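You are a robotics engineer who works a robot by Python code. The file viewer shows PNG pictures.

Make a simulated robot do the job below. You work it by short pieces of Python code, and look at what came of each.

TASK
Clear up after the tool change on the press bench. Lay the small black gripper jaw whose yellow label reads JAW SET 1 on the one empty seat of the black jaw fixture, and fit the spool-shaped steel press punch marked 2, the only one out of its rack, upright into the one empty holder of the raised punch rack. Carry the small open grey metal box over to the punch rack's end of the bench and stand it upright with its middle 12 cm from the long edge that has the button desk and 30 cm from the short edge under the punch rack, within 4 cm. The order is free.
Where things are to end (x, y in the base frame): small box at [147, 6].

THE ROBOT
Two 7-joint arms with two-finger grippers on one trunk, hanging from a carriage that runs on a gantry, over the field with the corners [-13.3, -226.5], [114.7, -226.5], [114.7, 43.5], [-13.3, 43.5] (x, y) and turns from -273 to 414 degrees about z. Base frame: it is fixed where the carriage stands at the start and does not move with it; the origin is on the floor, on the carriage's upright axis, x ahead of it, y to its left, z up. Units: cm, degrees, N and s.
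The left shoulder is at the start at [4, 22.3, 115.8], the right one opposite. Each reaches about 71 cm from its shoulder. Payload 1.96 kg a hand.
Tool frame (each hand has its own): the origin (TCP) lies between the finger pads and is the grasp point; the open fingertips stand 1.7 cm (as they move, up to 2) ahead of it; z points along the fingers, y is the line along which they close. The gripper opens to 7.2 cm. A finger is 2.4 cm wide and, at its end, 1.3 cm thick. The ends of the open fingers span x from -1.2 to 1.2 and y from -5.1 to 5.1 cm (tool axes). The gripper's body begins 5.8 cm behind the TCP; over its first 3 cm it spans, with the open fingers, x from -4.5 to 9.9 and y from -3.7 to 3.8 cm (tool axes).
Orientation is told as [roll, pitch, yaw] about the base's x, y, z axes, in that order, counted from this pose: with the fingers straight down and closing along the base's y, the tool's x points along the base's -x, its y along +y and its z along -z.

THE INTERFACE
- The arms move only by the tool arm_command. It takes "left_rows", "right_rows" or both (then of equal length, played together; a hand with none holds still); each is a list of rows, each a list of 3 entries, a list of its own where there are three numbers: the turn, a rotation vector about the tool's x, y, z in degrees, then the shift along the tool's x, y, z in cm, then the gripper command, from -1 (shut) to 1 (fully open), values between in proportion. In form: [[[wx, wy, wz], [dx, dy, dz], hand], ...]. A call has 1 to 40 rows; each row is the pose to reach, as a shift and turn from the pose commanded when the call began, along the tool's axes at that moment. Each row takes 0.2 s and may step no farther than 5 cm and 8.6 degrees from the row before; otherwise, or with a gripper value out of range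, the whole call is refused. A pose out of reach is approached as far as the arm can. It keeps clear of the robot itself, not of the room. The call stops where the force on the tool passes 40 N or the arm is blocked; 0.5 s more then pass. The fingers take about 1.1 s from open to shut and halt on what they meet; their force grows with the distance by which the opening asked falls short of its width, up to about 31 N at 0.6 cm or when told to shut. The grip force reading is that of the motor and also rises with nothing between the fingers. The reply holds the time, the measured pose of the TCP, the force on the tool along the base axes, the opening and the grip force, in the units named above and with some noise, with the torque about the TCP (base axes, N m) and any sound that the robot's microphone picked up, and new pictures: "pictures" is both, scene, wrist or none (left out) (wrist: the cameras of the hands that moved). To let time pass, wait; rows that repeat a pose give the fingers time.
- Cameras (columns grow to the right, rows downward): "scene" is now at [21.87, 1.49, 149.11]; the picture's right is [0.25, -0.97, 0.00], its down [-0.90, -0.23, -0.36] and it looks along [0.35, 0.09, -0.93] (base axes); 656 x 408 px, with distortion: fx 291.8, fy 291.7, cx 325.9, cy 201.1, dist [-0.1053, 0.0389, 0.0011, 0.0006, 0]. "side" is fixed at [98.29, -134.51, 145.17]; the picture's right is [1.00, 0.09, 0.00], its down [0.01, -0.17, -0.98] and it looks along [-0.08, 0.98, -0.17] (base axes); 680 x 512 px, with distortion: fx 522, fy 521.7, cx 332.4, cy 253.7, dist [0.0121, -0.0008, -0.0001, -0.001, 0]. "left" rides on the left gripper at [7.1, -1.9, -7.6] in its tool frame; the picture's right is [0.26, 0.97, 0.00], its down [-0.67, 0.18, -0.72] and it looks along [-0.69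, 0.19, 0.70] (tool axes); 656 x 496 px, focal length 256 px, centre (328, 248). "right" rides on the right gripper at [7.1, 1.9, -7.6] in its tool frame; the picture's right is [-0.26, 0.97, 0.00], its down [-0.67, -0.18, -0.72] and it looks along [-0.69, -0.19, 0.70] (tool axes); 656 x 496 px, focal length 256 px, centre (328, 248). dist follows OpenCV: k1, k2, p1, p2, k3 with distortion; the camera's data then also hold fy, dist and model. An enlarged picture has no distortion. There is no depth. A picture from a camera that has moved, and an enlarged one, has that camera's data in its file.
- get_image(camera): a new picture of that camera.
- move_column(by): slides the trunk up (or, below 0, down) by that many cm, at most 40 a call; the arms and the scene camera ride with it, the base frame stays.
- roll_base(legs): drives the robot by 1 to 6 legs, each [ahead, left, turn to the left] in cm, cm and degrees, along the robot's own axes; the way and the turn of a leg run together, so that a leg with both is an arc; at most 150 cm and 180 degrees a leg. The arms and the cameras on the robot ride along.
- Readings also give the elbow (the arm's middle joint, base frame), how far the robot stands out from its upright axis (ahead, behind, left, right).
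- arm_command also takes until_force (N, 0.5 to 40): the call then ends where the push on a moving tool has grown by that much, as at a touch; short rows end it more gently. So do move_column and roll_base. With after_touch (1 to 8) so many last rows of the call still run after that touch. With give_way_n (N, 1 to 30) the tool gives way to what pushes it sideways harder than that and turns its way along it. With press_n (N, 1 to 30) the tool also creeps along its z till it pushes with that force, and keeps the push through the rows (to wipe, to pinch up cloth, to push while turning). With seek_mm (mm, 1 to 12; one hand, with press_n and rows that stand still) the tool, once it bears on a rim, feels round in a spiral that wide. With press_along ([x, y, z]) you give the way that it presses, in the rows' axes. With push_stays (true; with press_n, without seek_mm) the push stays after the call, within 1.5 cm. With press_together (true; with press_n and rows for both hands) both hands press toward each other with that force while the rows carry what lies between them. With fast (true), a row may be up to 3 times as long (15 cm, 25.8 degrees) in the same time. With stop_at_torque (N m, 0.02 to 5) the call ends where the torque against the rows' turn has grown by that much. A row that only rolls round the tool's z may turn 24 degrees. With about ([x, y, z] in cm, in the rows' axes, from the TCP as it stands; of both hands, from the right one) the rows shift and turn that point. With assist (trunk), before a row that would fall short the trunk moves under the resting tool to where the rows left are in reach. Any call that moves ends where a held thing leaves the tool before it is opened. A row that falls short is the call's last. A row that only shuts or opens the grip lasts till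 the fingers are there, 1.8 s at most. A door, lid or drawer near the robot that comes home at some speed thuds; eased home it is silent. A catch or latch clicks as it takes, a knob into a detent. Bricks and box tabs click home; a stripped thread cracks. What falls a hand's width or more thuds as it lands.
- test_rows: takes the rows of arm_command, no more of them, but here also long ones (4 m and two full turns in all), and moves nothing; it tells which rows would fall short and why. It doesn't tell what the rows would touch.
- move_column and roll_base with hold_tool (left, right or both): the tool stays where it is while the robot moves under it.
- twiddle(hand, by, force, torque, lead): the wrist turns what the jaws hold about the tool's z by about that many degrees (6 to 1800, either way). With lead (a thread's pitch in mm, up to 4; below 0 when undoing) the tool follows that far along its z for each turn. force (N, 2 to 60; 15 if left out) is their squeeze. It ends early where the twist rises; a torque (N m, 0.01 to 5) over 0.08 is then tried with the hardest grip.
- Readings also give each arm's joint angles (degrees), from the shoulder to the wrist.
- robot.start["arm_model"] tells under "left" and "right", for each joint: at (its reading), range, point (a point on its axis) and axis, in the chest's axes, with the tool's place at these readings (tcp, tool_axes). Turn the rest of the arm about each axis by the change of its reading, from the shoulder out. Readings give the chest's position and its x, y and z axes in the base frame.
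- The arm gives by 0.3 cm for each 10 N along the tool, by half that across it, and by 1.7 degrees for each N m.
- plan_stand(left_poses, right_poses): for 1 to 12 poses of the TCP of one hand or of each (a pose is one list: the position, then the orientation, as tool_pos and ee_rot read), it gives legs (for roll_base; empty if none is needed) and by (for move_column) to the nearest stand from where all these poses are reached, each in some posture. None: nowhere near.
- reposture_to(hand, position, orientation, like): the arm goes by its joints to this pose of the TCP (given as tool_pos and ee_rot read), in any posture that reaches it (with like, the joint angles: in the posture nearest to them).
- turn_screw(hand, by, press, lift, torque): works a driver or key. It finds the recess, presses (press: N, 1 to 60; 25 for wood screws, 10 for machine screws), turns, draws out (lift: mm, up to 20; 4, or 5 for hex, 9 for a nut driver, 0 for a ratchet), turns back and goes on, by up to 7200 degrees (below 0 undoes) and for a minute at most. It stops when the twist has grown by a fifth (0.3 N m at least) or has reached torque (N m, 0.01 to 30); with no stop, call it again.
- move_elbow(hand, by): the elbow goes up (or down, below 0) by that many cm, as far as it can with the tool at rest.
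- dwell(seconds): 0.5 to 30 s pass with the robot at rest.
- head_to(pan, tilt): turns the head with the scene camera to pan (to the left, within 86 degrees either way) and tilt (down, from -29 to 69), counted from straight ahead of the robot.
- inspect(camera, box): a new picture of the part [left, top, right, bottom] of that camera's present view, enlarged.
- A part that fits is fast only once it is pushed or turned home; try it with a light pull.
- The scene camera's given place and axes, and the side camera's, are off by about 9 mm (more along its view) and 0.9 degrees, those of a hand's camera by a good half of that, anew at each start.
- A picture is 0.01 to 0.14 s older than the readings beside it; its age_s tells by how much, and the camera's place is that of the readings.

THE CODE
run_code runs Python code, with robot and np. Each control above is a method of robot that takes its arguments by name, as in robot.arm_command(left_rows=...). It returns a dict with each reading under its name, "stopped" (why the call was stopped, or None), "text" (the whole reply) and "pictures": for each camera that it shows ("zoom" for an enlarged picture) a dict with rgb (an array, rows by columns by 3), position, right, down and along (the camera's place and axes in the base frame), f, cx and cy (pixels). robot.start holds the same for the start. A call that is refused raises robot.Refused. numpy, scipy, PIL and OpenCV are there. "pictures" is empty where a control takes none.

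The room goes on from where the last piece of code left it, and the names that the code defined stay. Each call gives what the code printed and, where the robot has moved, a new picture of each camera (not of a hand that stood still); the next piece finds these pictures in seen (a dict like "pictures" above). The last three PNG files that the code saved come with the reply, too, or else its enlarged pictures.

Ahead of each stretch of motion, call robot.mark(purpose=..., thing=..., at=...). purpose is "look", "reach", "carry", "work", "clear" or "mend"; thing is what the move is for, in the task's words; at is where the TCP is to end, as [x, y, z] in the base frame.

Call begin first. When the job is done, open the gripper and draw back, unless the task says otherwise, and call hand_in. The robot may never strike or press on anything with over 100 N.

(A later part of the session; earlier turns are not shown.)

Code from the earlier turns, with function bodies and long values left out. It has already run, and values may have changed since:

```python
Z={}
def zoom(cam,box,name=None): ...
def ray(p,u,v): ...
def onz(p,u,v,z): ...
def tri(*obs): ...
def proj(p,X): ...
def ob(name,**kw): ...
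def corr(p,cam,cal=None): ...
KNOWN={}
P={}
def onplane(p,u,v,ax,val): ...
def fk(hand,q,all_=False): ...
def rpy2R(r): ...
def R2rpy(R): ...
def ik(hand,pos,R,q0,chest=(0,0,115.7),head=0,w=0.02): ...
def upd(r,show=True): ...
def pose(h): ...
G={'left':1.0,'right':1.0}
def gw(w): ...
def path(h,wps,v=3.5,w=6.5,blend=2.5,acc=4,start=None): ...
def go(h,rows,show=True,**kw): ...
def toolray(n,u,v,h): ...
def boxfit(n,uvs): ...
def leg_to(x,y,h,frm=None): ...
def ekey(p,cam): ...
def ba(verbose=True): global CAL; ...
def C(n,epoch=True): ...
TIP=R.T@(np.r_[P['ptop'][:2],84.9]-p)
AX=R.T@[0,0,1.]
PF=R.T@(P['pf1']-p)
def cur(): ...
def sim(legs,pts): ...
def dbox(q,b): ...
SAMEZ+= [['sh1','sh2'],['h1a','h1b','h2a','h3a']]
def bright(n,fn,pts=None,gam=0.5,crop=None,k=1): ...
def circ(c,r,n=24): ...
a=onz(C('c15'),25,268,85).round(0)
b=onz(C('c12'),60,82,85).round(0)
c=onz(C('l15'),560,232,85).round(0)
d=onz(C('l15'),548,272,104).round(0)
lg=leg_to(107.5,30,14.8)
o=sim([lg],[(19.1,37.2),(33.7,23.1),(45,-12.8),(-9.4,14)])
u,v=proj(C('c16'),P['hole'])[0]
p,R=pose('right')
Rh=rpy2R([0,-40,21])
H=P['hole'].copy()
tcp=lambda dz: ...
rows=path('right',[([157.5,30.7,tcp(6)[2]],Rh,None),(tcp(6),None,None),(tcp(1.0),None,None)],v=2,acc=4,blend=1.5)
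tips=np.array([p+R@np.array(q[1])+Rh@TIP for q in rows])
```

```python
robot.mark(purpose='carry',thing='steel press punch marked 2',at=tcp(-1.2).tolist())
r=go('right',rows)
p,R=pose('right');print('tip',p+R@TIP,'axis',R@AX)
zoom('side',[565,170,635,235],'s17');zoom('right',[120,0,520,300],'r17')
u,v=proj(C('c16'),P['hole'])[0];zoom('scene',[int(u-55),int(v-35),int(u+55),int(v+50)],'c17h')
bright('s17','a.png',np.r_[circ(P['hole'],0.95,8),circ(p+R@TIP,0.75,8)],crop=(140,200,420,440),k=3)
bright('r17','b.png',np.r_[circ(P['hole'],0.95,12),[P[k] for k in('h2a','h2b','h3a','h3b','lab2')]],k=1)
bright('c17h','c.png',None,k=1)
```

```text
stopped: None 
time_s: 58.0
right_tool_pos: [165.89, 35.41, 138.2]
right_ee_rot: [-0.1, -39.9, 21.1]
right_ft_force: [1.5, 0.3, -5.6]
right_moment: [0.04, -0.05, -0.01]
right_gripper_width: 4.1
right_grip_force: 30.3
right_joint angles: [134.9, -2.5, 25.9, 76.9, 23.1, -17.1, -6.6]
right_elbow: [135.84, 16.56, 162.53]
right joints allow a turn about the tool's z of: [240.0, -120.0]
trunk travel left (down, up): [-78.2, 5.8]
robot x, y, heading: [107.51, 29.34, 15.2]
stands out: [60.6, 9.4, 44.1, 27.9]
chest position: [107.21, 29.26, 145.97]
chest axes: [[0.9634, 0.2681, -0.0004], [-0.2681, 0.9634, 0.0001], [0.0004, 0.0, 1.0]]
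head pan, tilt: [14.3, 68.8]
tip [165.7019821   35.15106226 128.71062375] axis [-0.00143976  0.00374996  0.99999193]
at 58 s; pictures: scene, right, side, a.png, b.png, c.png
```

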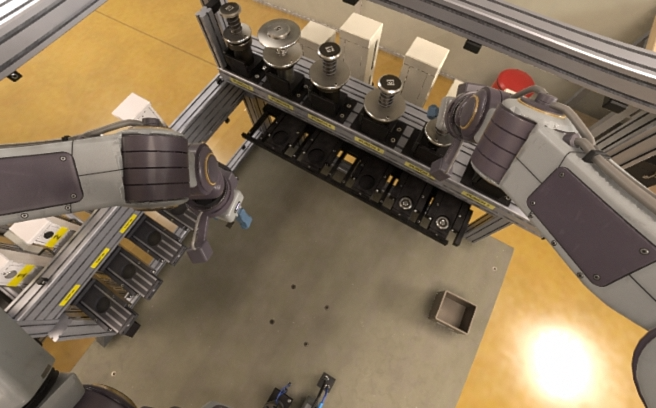

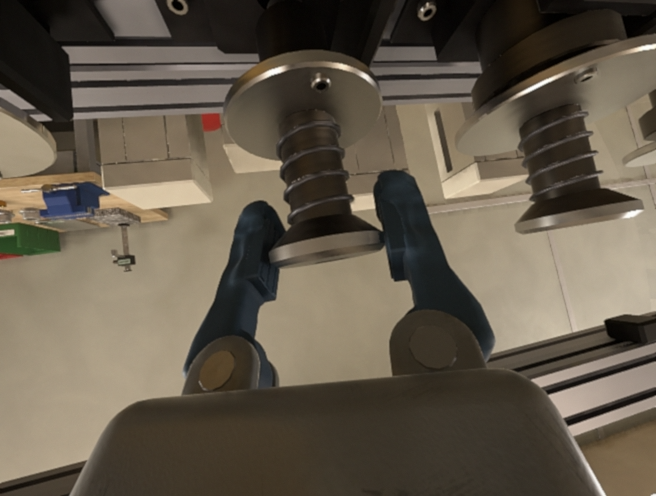

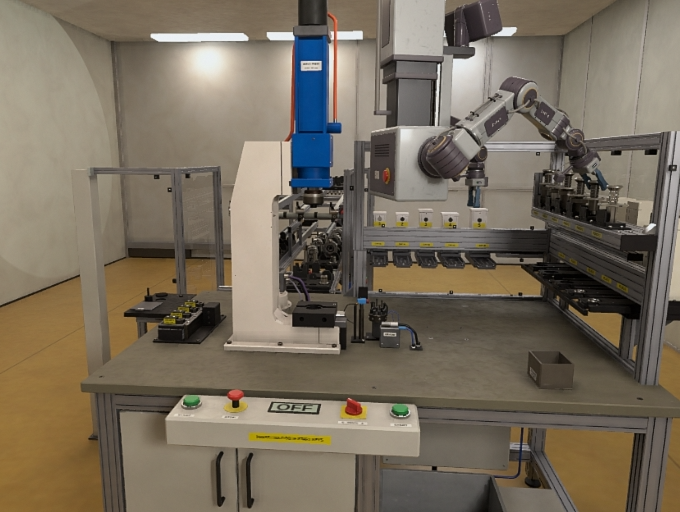

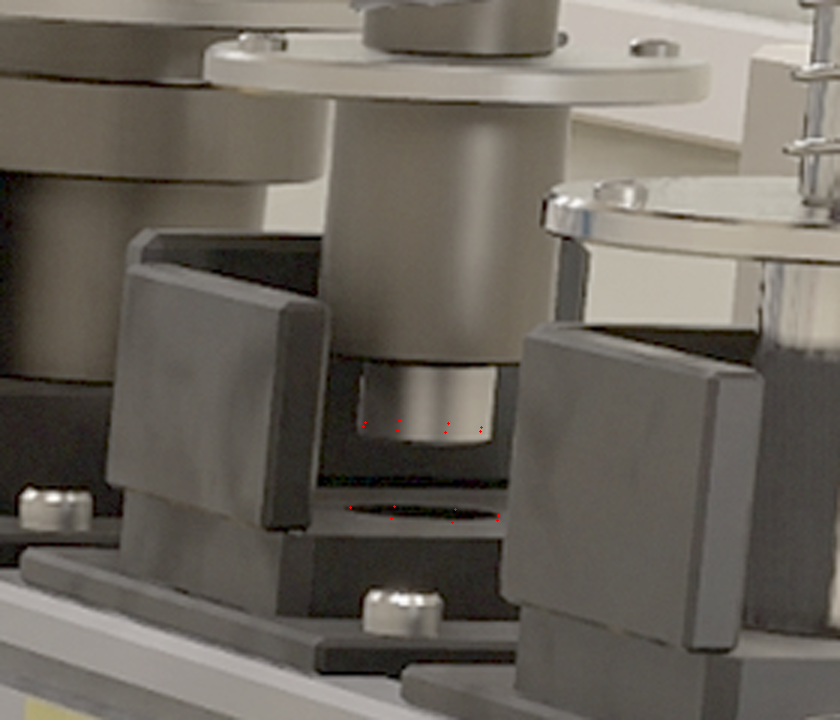

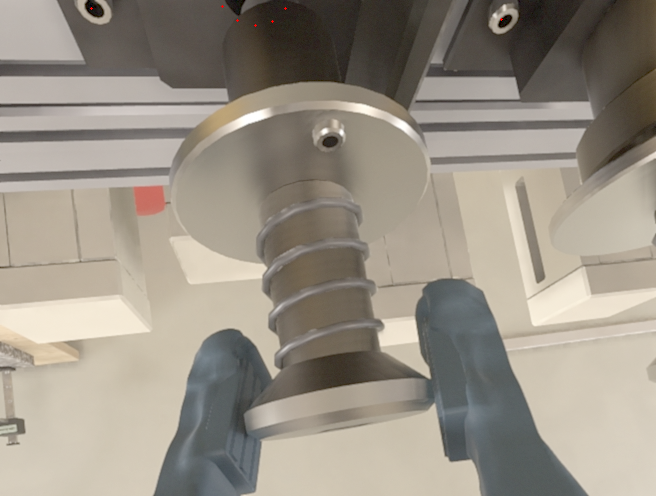

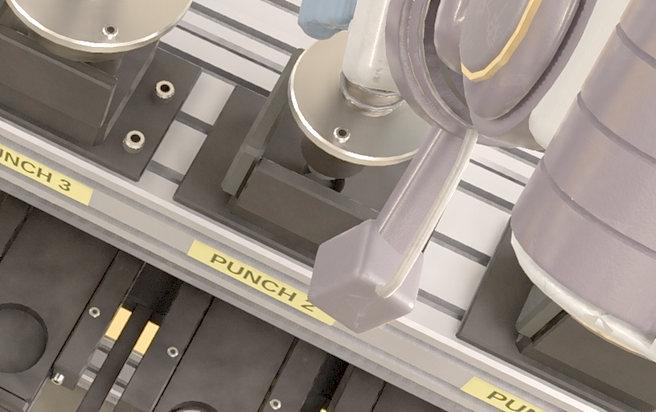

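```python
ob('h2b',r17=(95,9.5));ob('h3b',r17=(505,20),c17h=(165,89));ob('h3a',c17h=(134.5,139))
ob('pf17',c17h=(342,132.5),r17=(330,141.5),s17=(140+262/3,200+35/3))
ba(['h2b','h3b','hole','pf17'])
p,R=pose('right');off=P['pf17']-(p+R@PF);print('offset of punch vs. readings',off.round(2),'tip',(p+R@TIP+off).round(2))
bright('c17h','c.png',np.r_[circ(P['hole'],0.95,16),circ(p+R@TIP+off+[0,0,1.25],1.4,16),circ(p+R@TIP+off+[0,0,4.85],3.0,24)],crop=(250,20,450,230),k=4)
zoom('right',[235,0,345,80],'r17t');bright('r17t','b.png',np.r_[circ(P['hole'],0.95,24),circ(p+R@TIP+off+[0,0,1.25],1.4,24)])
```

```text
h2b [166.95  30.84 126.95] [0.08 0.11 0.09] [0.02 0.01 0.01]
hole [165.78  35.05 127.58] [0.09 0.11 0.1 ] [0.03 0.04 0.01]
h3b [166.91  42.85 126.97] [0.09 0.11 0.09] [0.02 0.04 0.02 0.01 0.03]
pf17 [163.37  35.54 133.77] [0.09 0.11 0.1 ] [0.02 0.01 0.03]
[[-0.22 -0.43 -0.62 -0.72 -0.63  1.75]
 [-0.29 -0.02 -0.25  0.37 -0.22  0.02]
 [ 0.04  0.14 -0.15  0.18 -0.26 -0.44]
 [ 0.07  0.48 -0.22 -0.08  0.15  0.62]] rms 0.041
offset of punch vs. readings [ 0.07  0.17 -0.22] tip [165.78  35.32 128.49]
at 58 s; pictures: c.png, b.png
```

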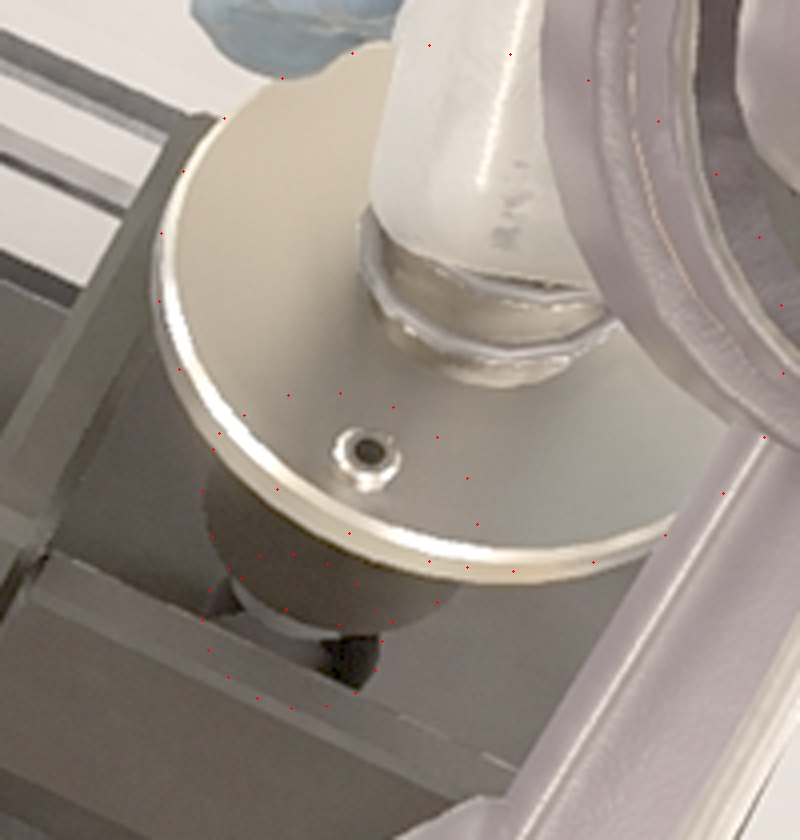

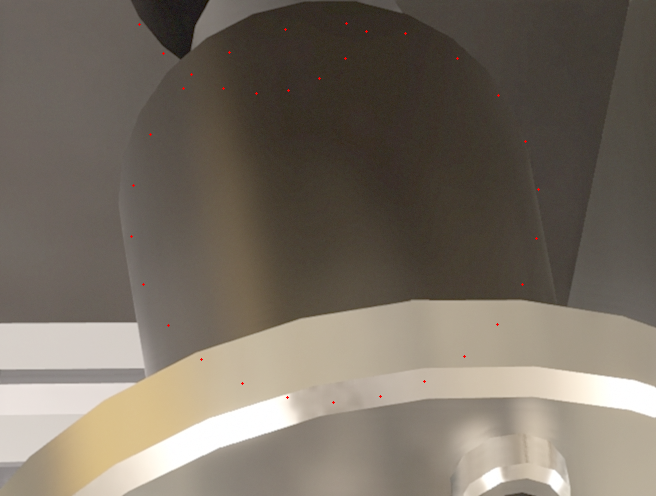

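```python
p,R=pose('right')
robot.mark(purpose='carry',thing='steel press punch marked 2',at=(p+[-0.02,-0.22,-2.15]).tolist())
rows=path('right',[(p+[-0.02,-0.22,-0.35],None,None),(p+[-0.02,-0.22,-2.6],None,None)],v=0.25,acc=2,blend=0.1)
r=go('right',rows,until_force=4)
print('sank',p[2]-r['right_tool_pos'][2])
zoom('side',[565,170,635,235],'s18');zoom('right',[120,0,520,300],'r18')
bright('s18','a.png',None,crop=(140,200,420,440),k=3);bright('r18','b.png')
```

```text
stopped: stopped in row 11 (right hand): the force on the tool changed by as much as was asked; the commanded pose now lies on the row's line, as far along as the tool got 
time_s: 60.8
right_tool_pos: [165.97, 35.17, 136.02]
right_ee_rot: [-0.1, -39.8, 21.1]
right_ft_force: [0.0, 0.1, -5.2]
right_moment: [0.01, -0.01, 0.02]
right_gripper_width: 4.1
right_grip_force: 29.7
right_joint angles: [133.0, -2.3, 25.4, 78.2, 22.4, -14.1, -6.3]
right_elbow: [136.53, 16.45, 161.78]
right joints allow a turn about the tool's z of: [240.0, -120.0]
trunk travel left (down, up): [-78.2, 5.8]
robot x, y, heading: [107.51, 29.34, 15.2]
stands out: [60.6, 9.4, 44.1, 27.9]
chest position: [107.21, 29.25, 145.96]
chest axes: [[0.9634, 0.2681, -0.0004], [-0.2681, 0.9634, 0.0], [0.0004, 0.0, 1.0]]
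head pan, tilt: [14.3, 68.8]
stopped in row 11 (right hand): the force on the tool changed by as much as was asked; the commanded pose now lies on the row's line, as far along as the tool got
sank 2.1799999999999784
at 61 s; pictures: scene, right, side, a.png, b.png
```

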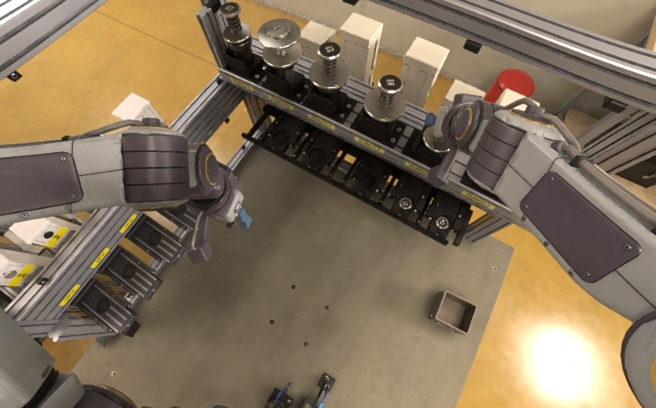

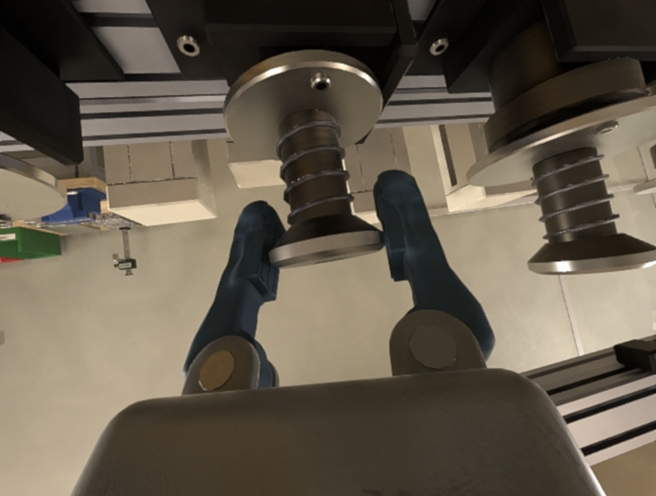

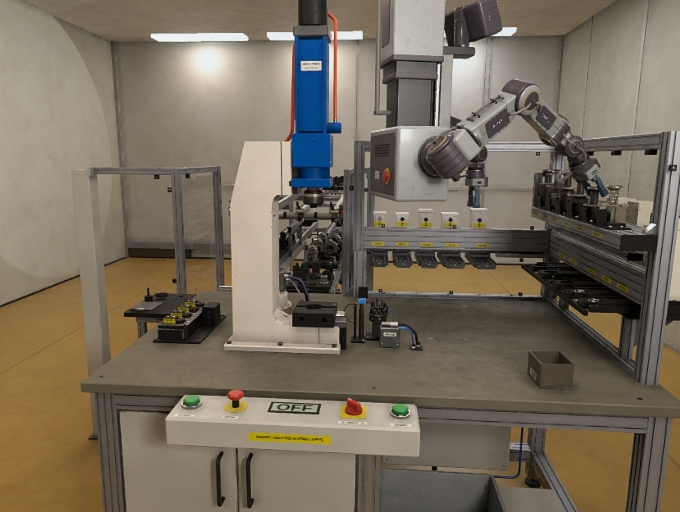

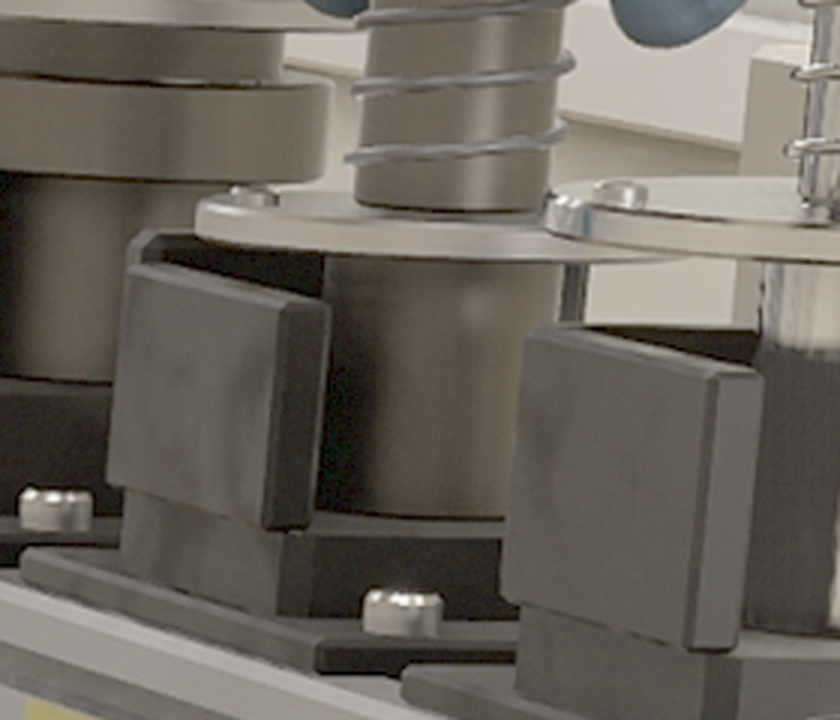

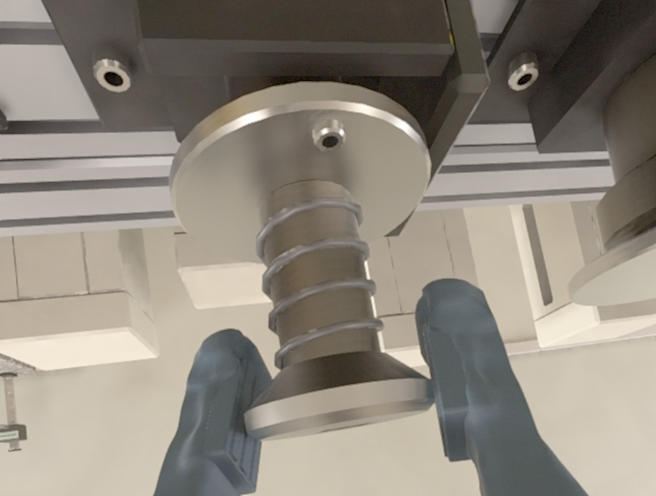

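```python
p,R=pose('right')
tg=p-6*R[:,2]+[-7,-2.7,1.5]
robot.mark(purpose='clear',thing='steel press punch marked 2',at=tg.tolist())
G['right']=1.0
rows=[[[0,0,0],[0,0,0],1.0]]+path('right',[(p-6*R[:,2],None,None),(tg,None,None)],v=2.5,acc=3,blend=2)
t=robot.test_rows(right_rows=rows)['text'];print(t)
if 'every row' in t:
    r=go('right',rows)
    zoom('side',[545,165,645,240],'s19');zoom('scene',[355,75,545,205],'c19');zoom('side',[150,290,230,350],'s19j')
```

```text
every row is in reach
stopped: None 
time_s: 63.6
right_tool_pos: [155.44, 31.1, 142.28]
right_ee_rot: [-0.2, -39.9, 21.2]
right_ft_force: [0.4, -0.5, 0.2]
right_moment: [0.01, 0.01, 0.04]
right_gripper_width: 7.21
right_grip_force: 0.0
right_joint angles: [158.7, 6.2, 31.1, 110.6, 26.9, -11.0, 1.0]
right_elbow: [128.71, 10.38, 169.37]
right joints allow a turn about the tool's z of: [180.0, -170.0]
trunk travel left (down, up): [-78.2, 5.8]
robot x, y, heading: [107.51, 29.34, 15.2]
stands out: [49.4, 9.4, 44.1, 29.9]
chest position: [107.24, 29.26, 145.97]
chest axes: [[0.9634, 0.2681, 0.0], [-0.2681, 0.9634, 0.0], [0.0, 0.0, 1.0]]
head pan, tilt: [14.3, 68.8]
at 64 s; pictures: scene, right, side, 142_zoom.png, 143_zoom.png, 144_zoom.png
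```

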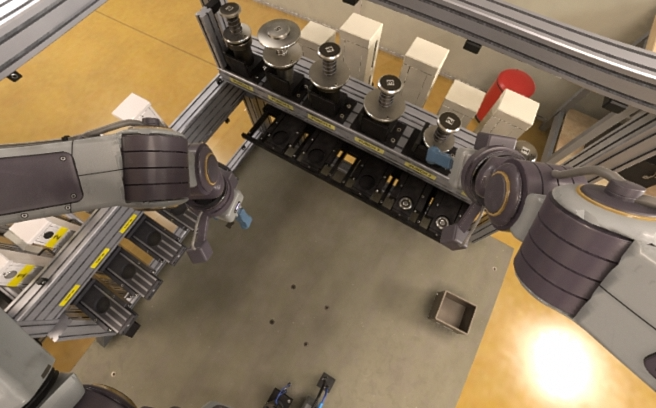

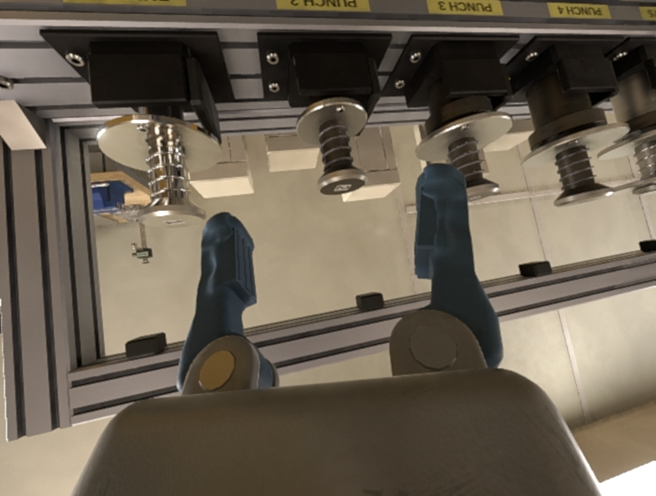

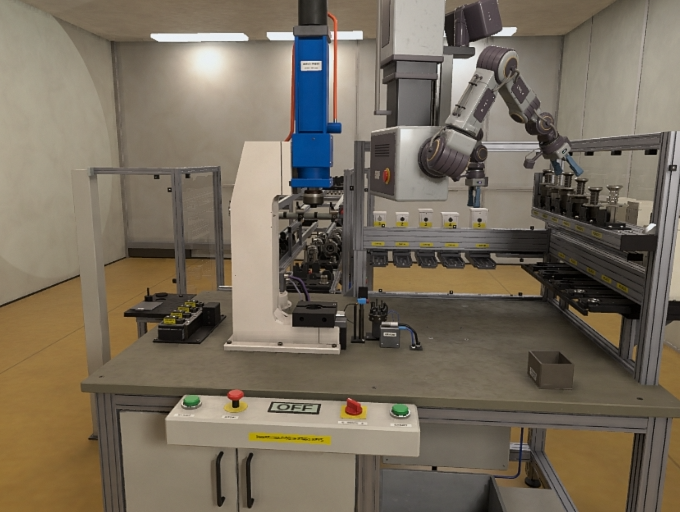

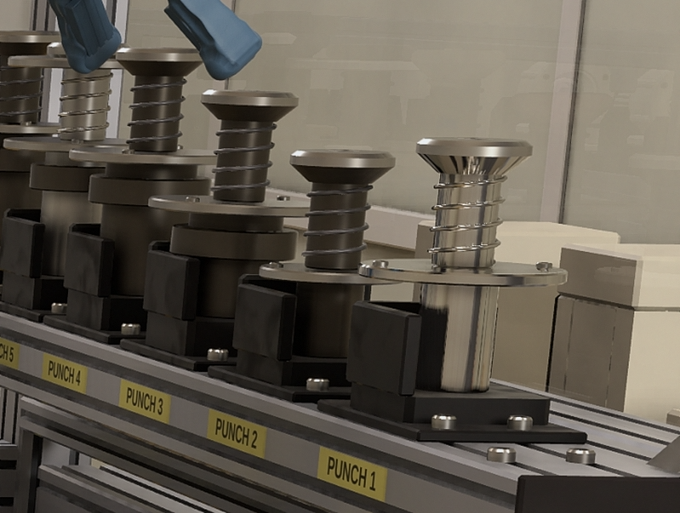

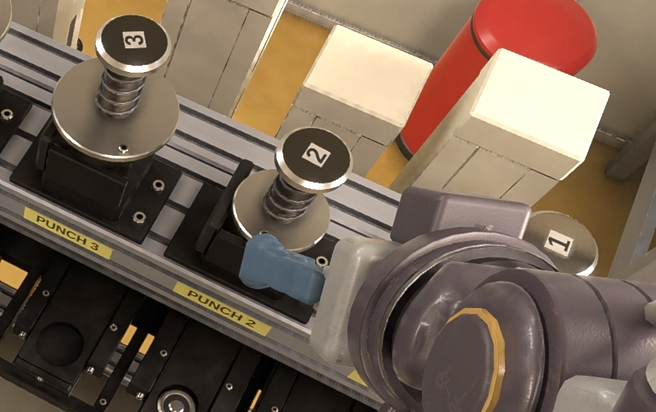

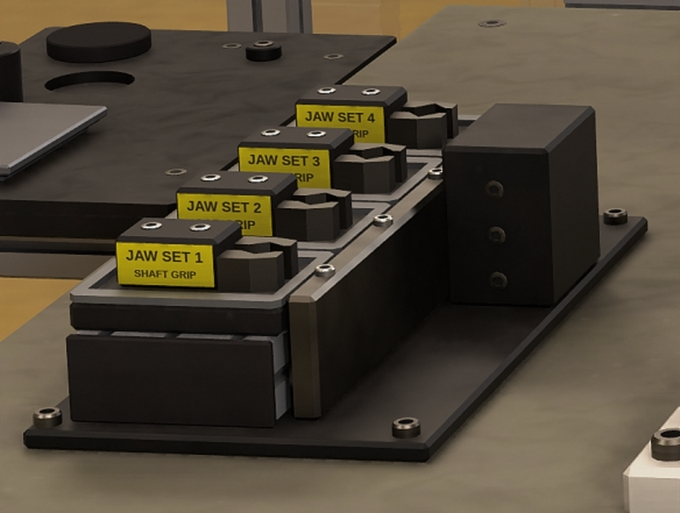

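```python
print('punch top',tri((C('c19'),315.5,154.5),(C('s19'),343,152)),'hole',P['hole'].round(2))
Z['c20']=seen['scene']
print('box',np.mean([onz(C('c20'),*uv,92.05) for uv in [(446,290.5),(476,306),(465.5,333),(434,318.5)]],0).round(1))
zoom('side',[160,375,430,465],'s20')
```

```text
punch top (array([165.83,  35.07, 136.87]), [0.03, 0.03]) hole [165.78  35.05 127.58]
box [146.7   6.3  92. ]
at 64 s; pictures: 146_zoom.png
```

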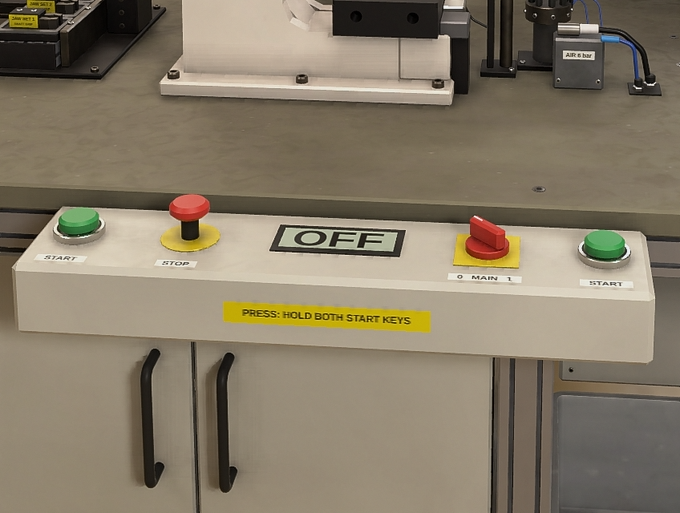

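Request:
hand_in()

```text
Handed in.
```

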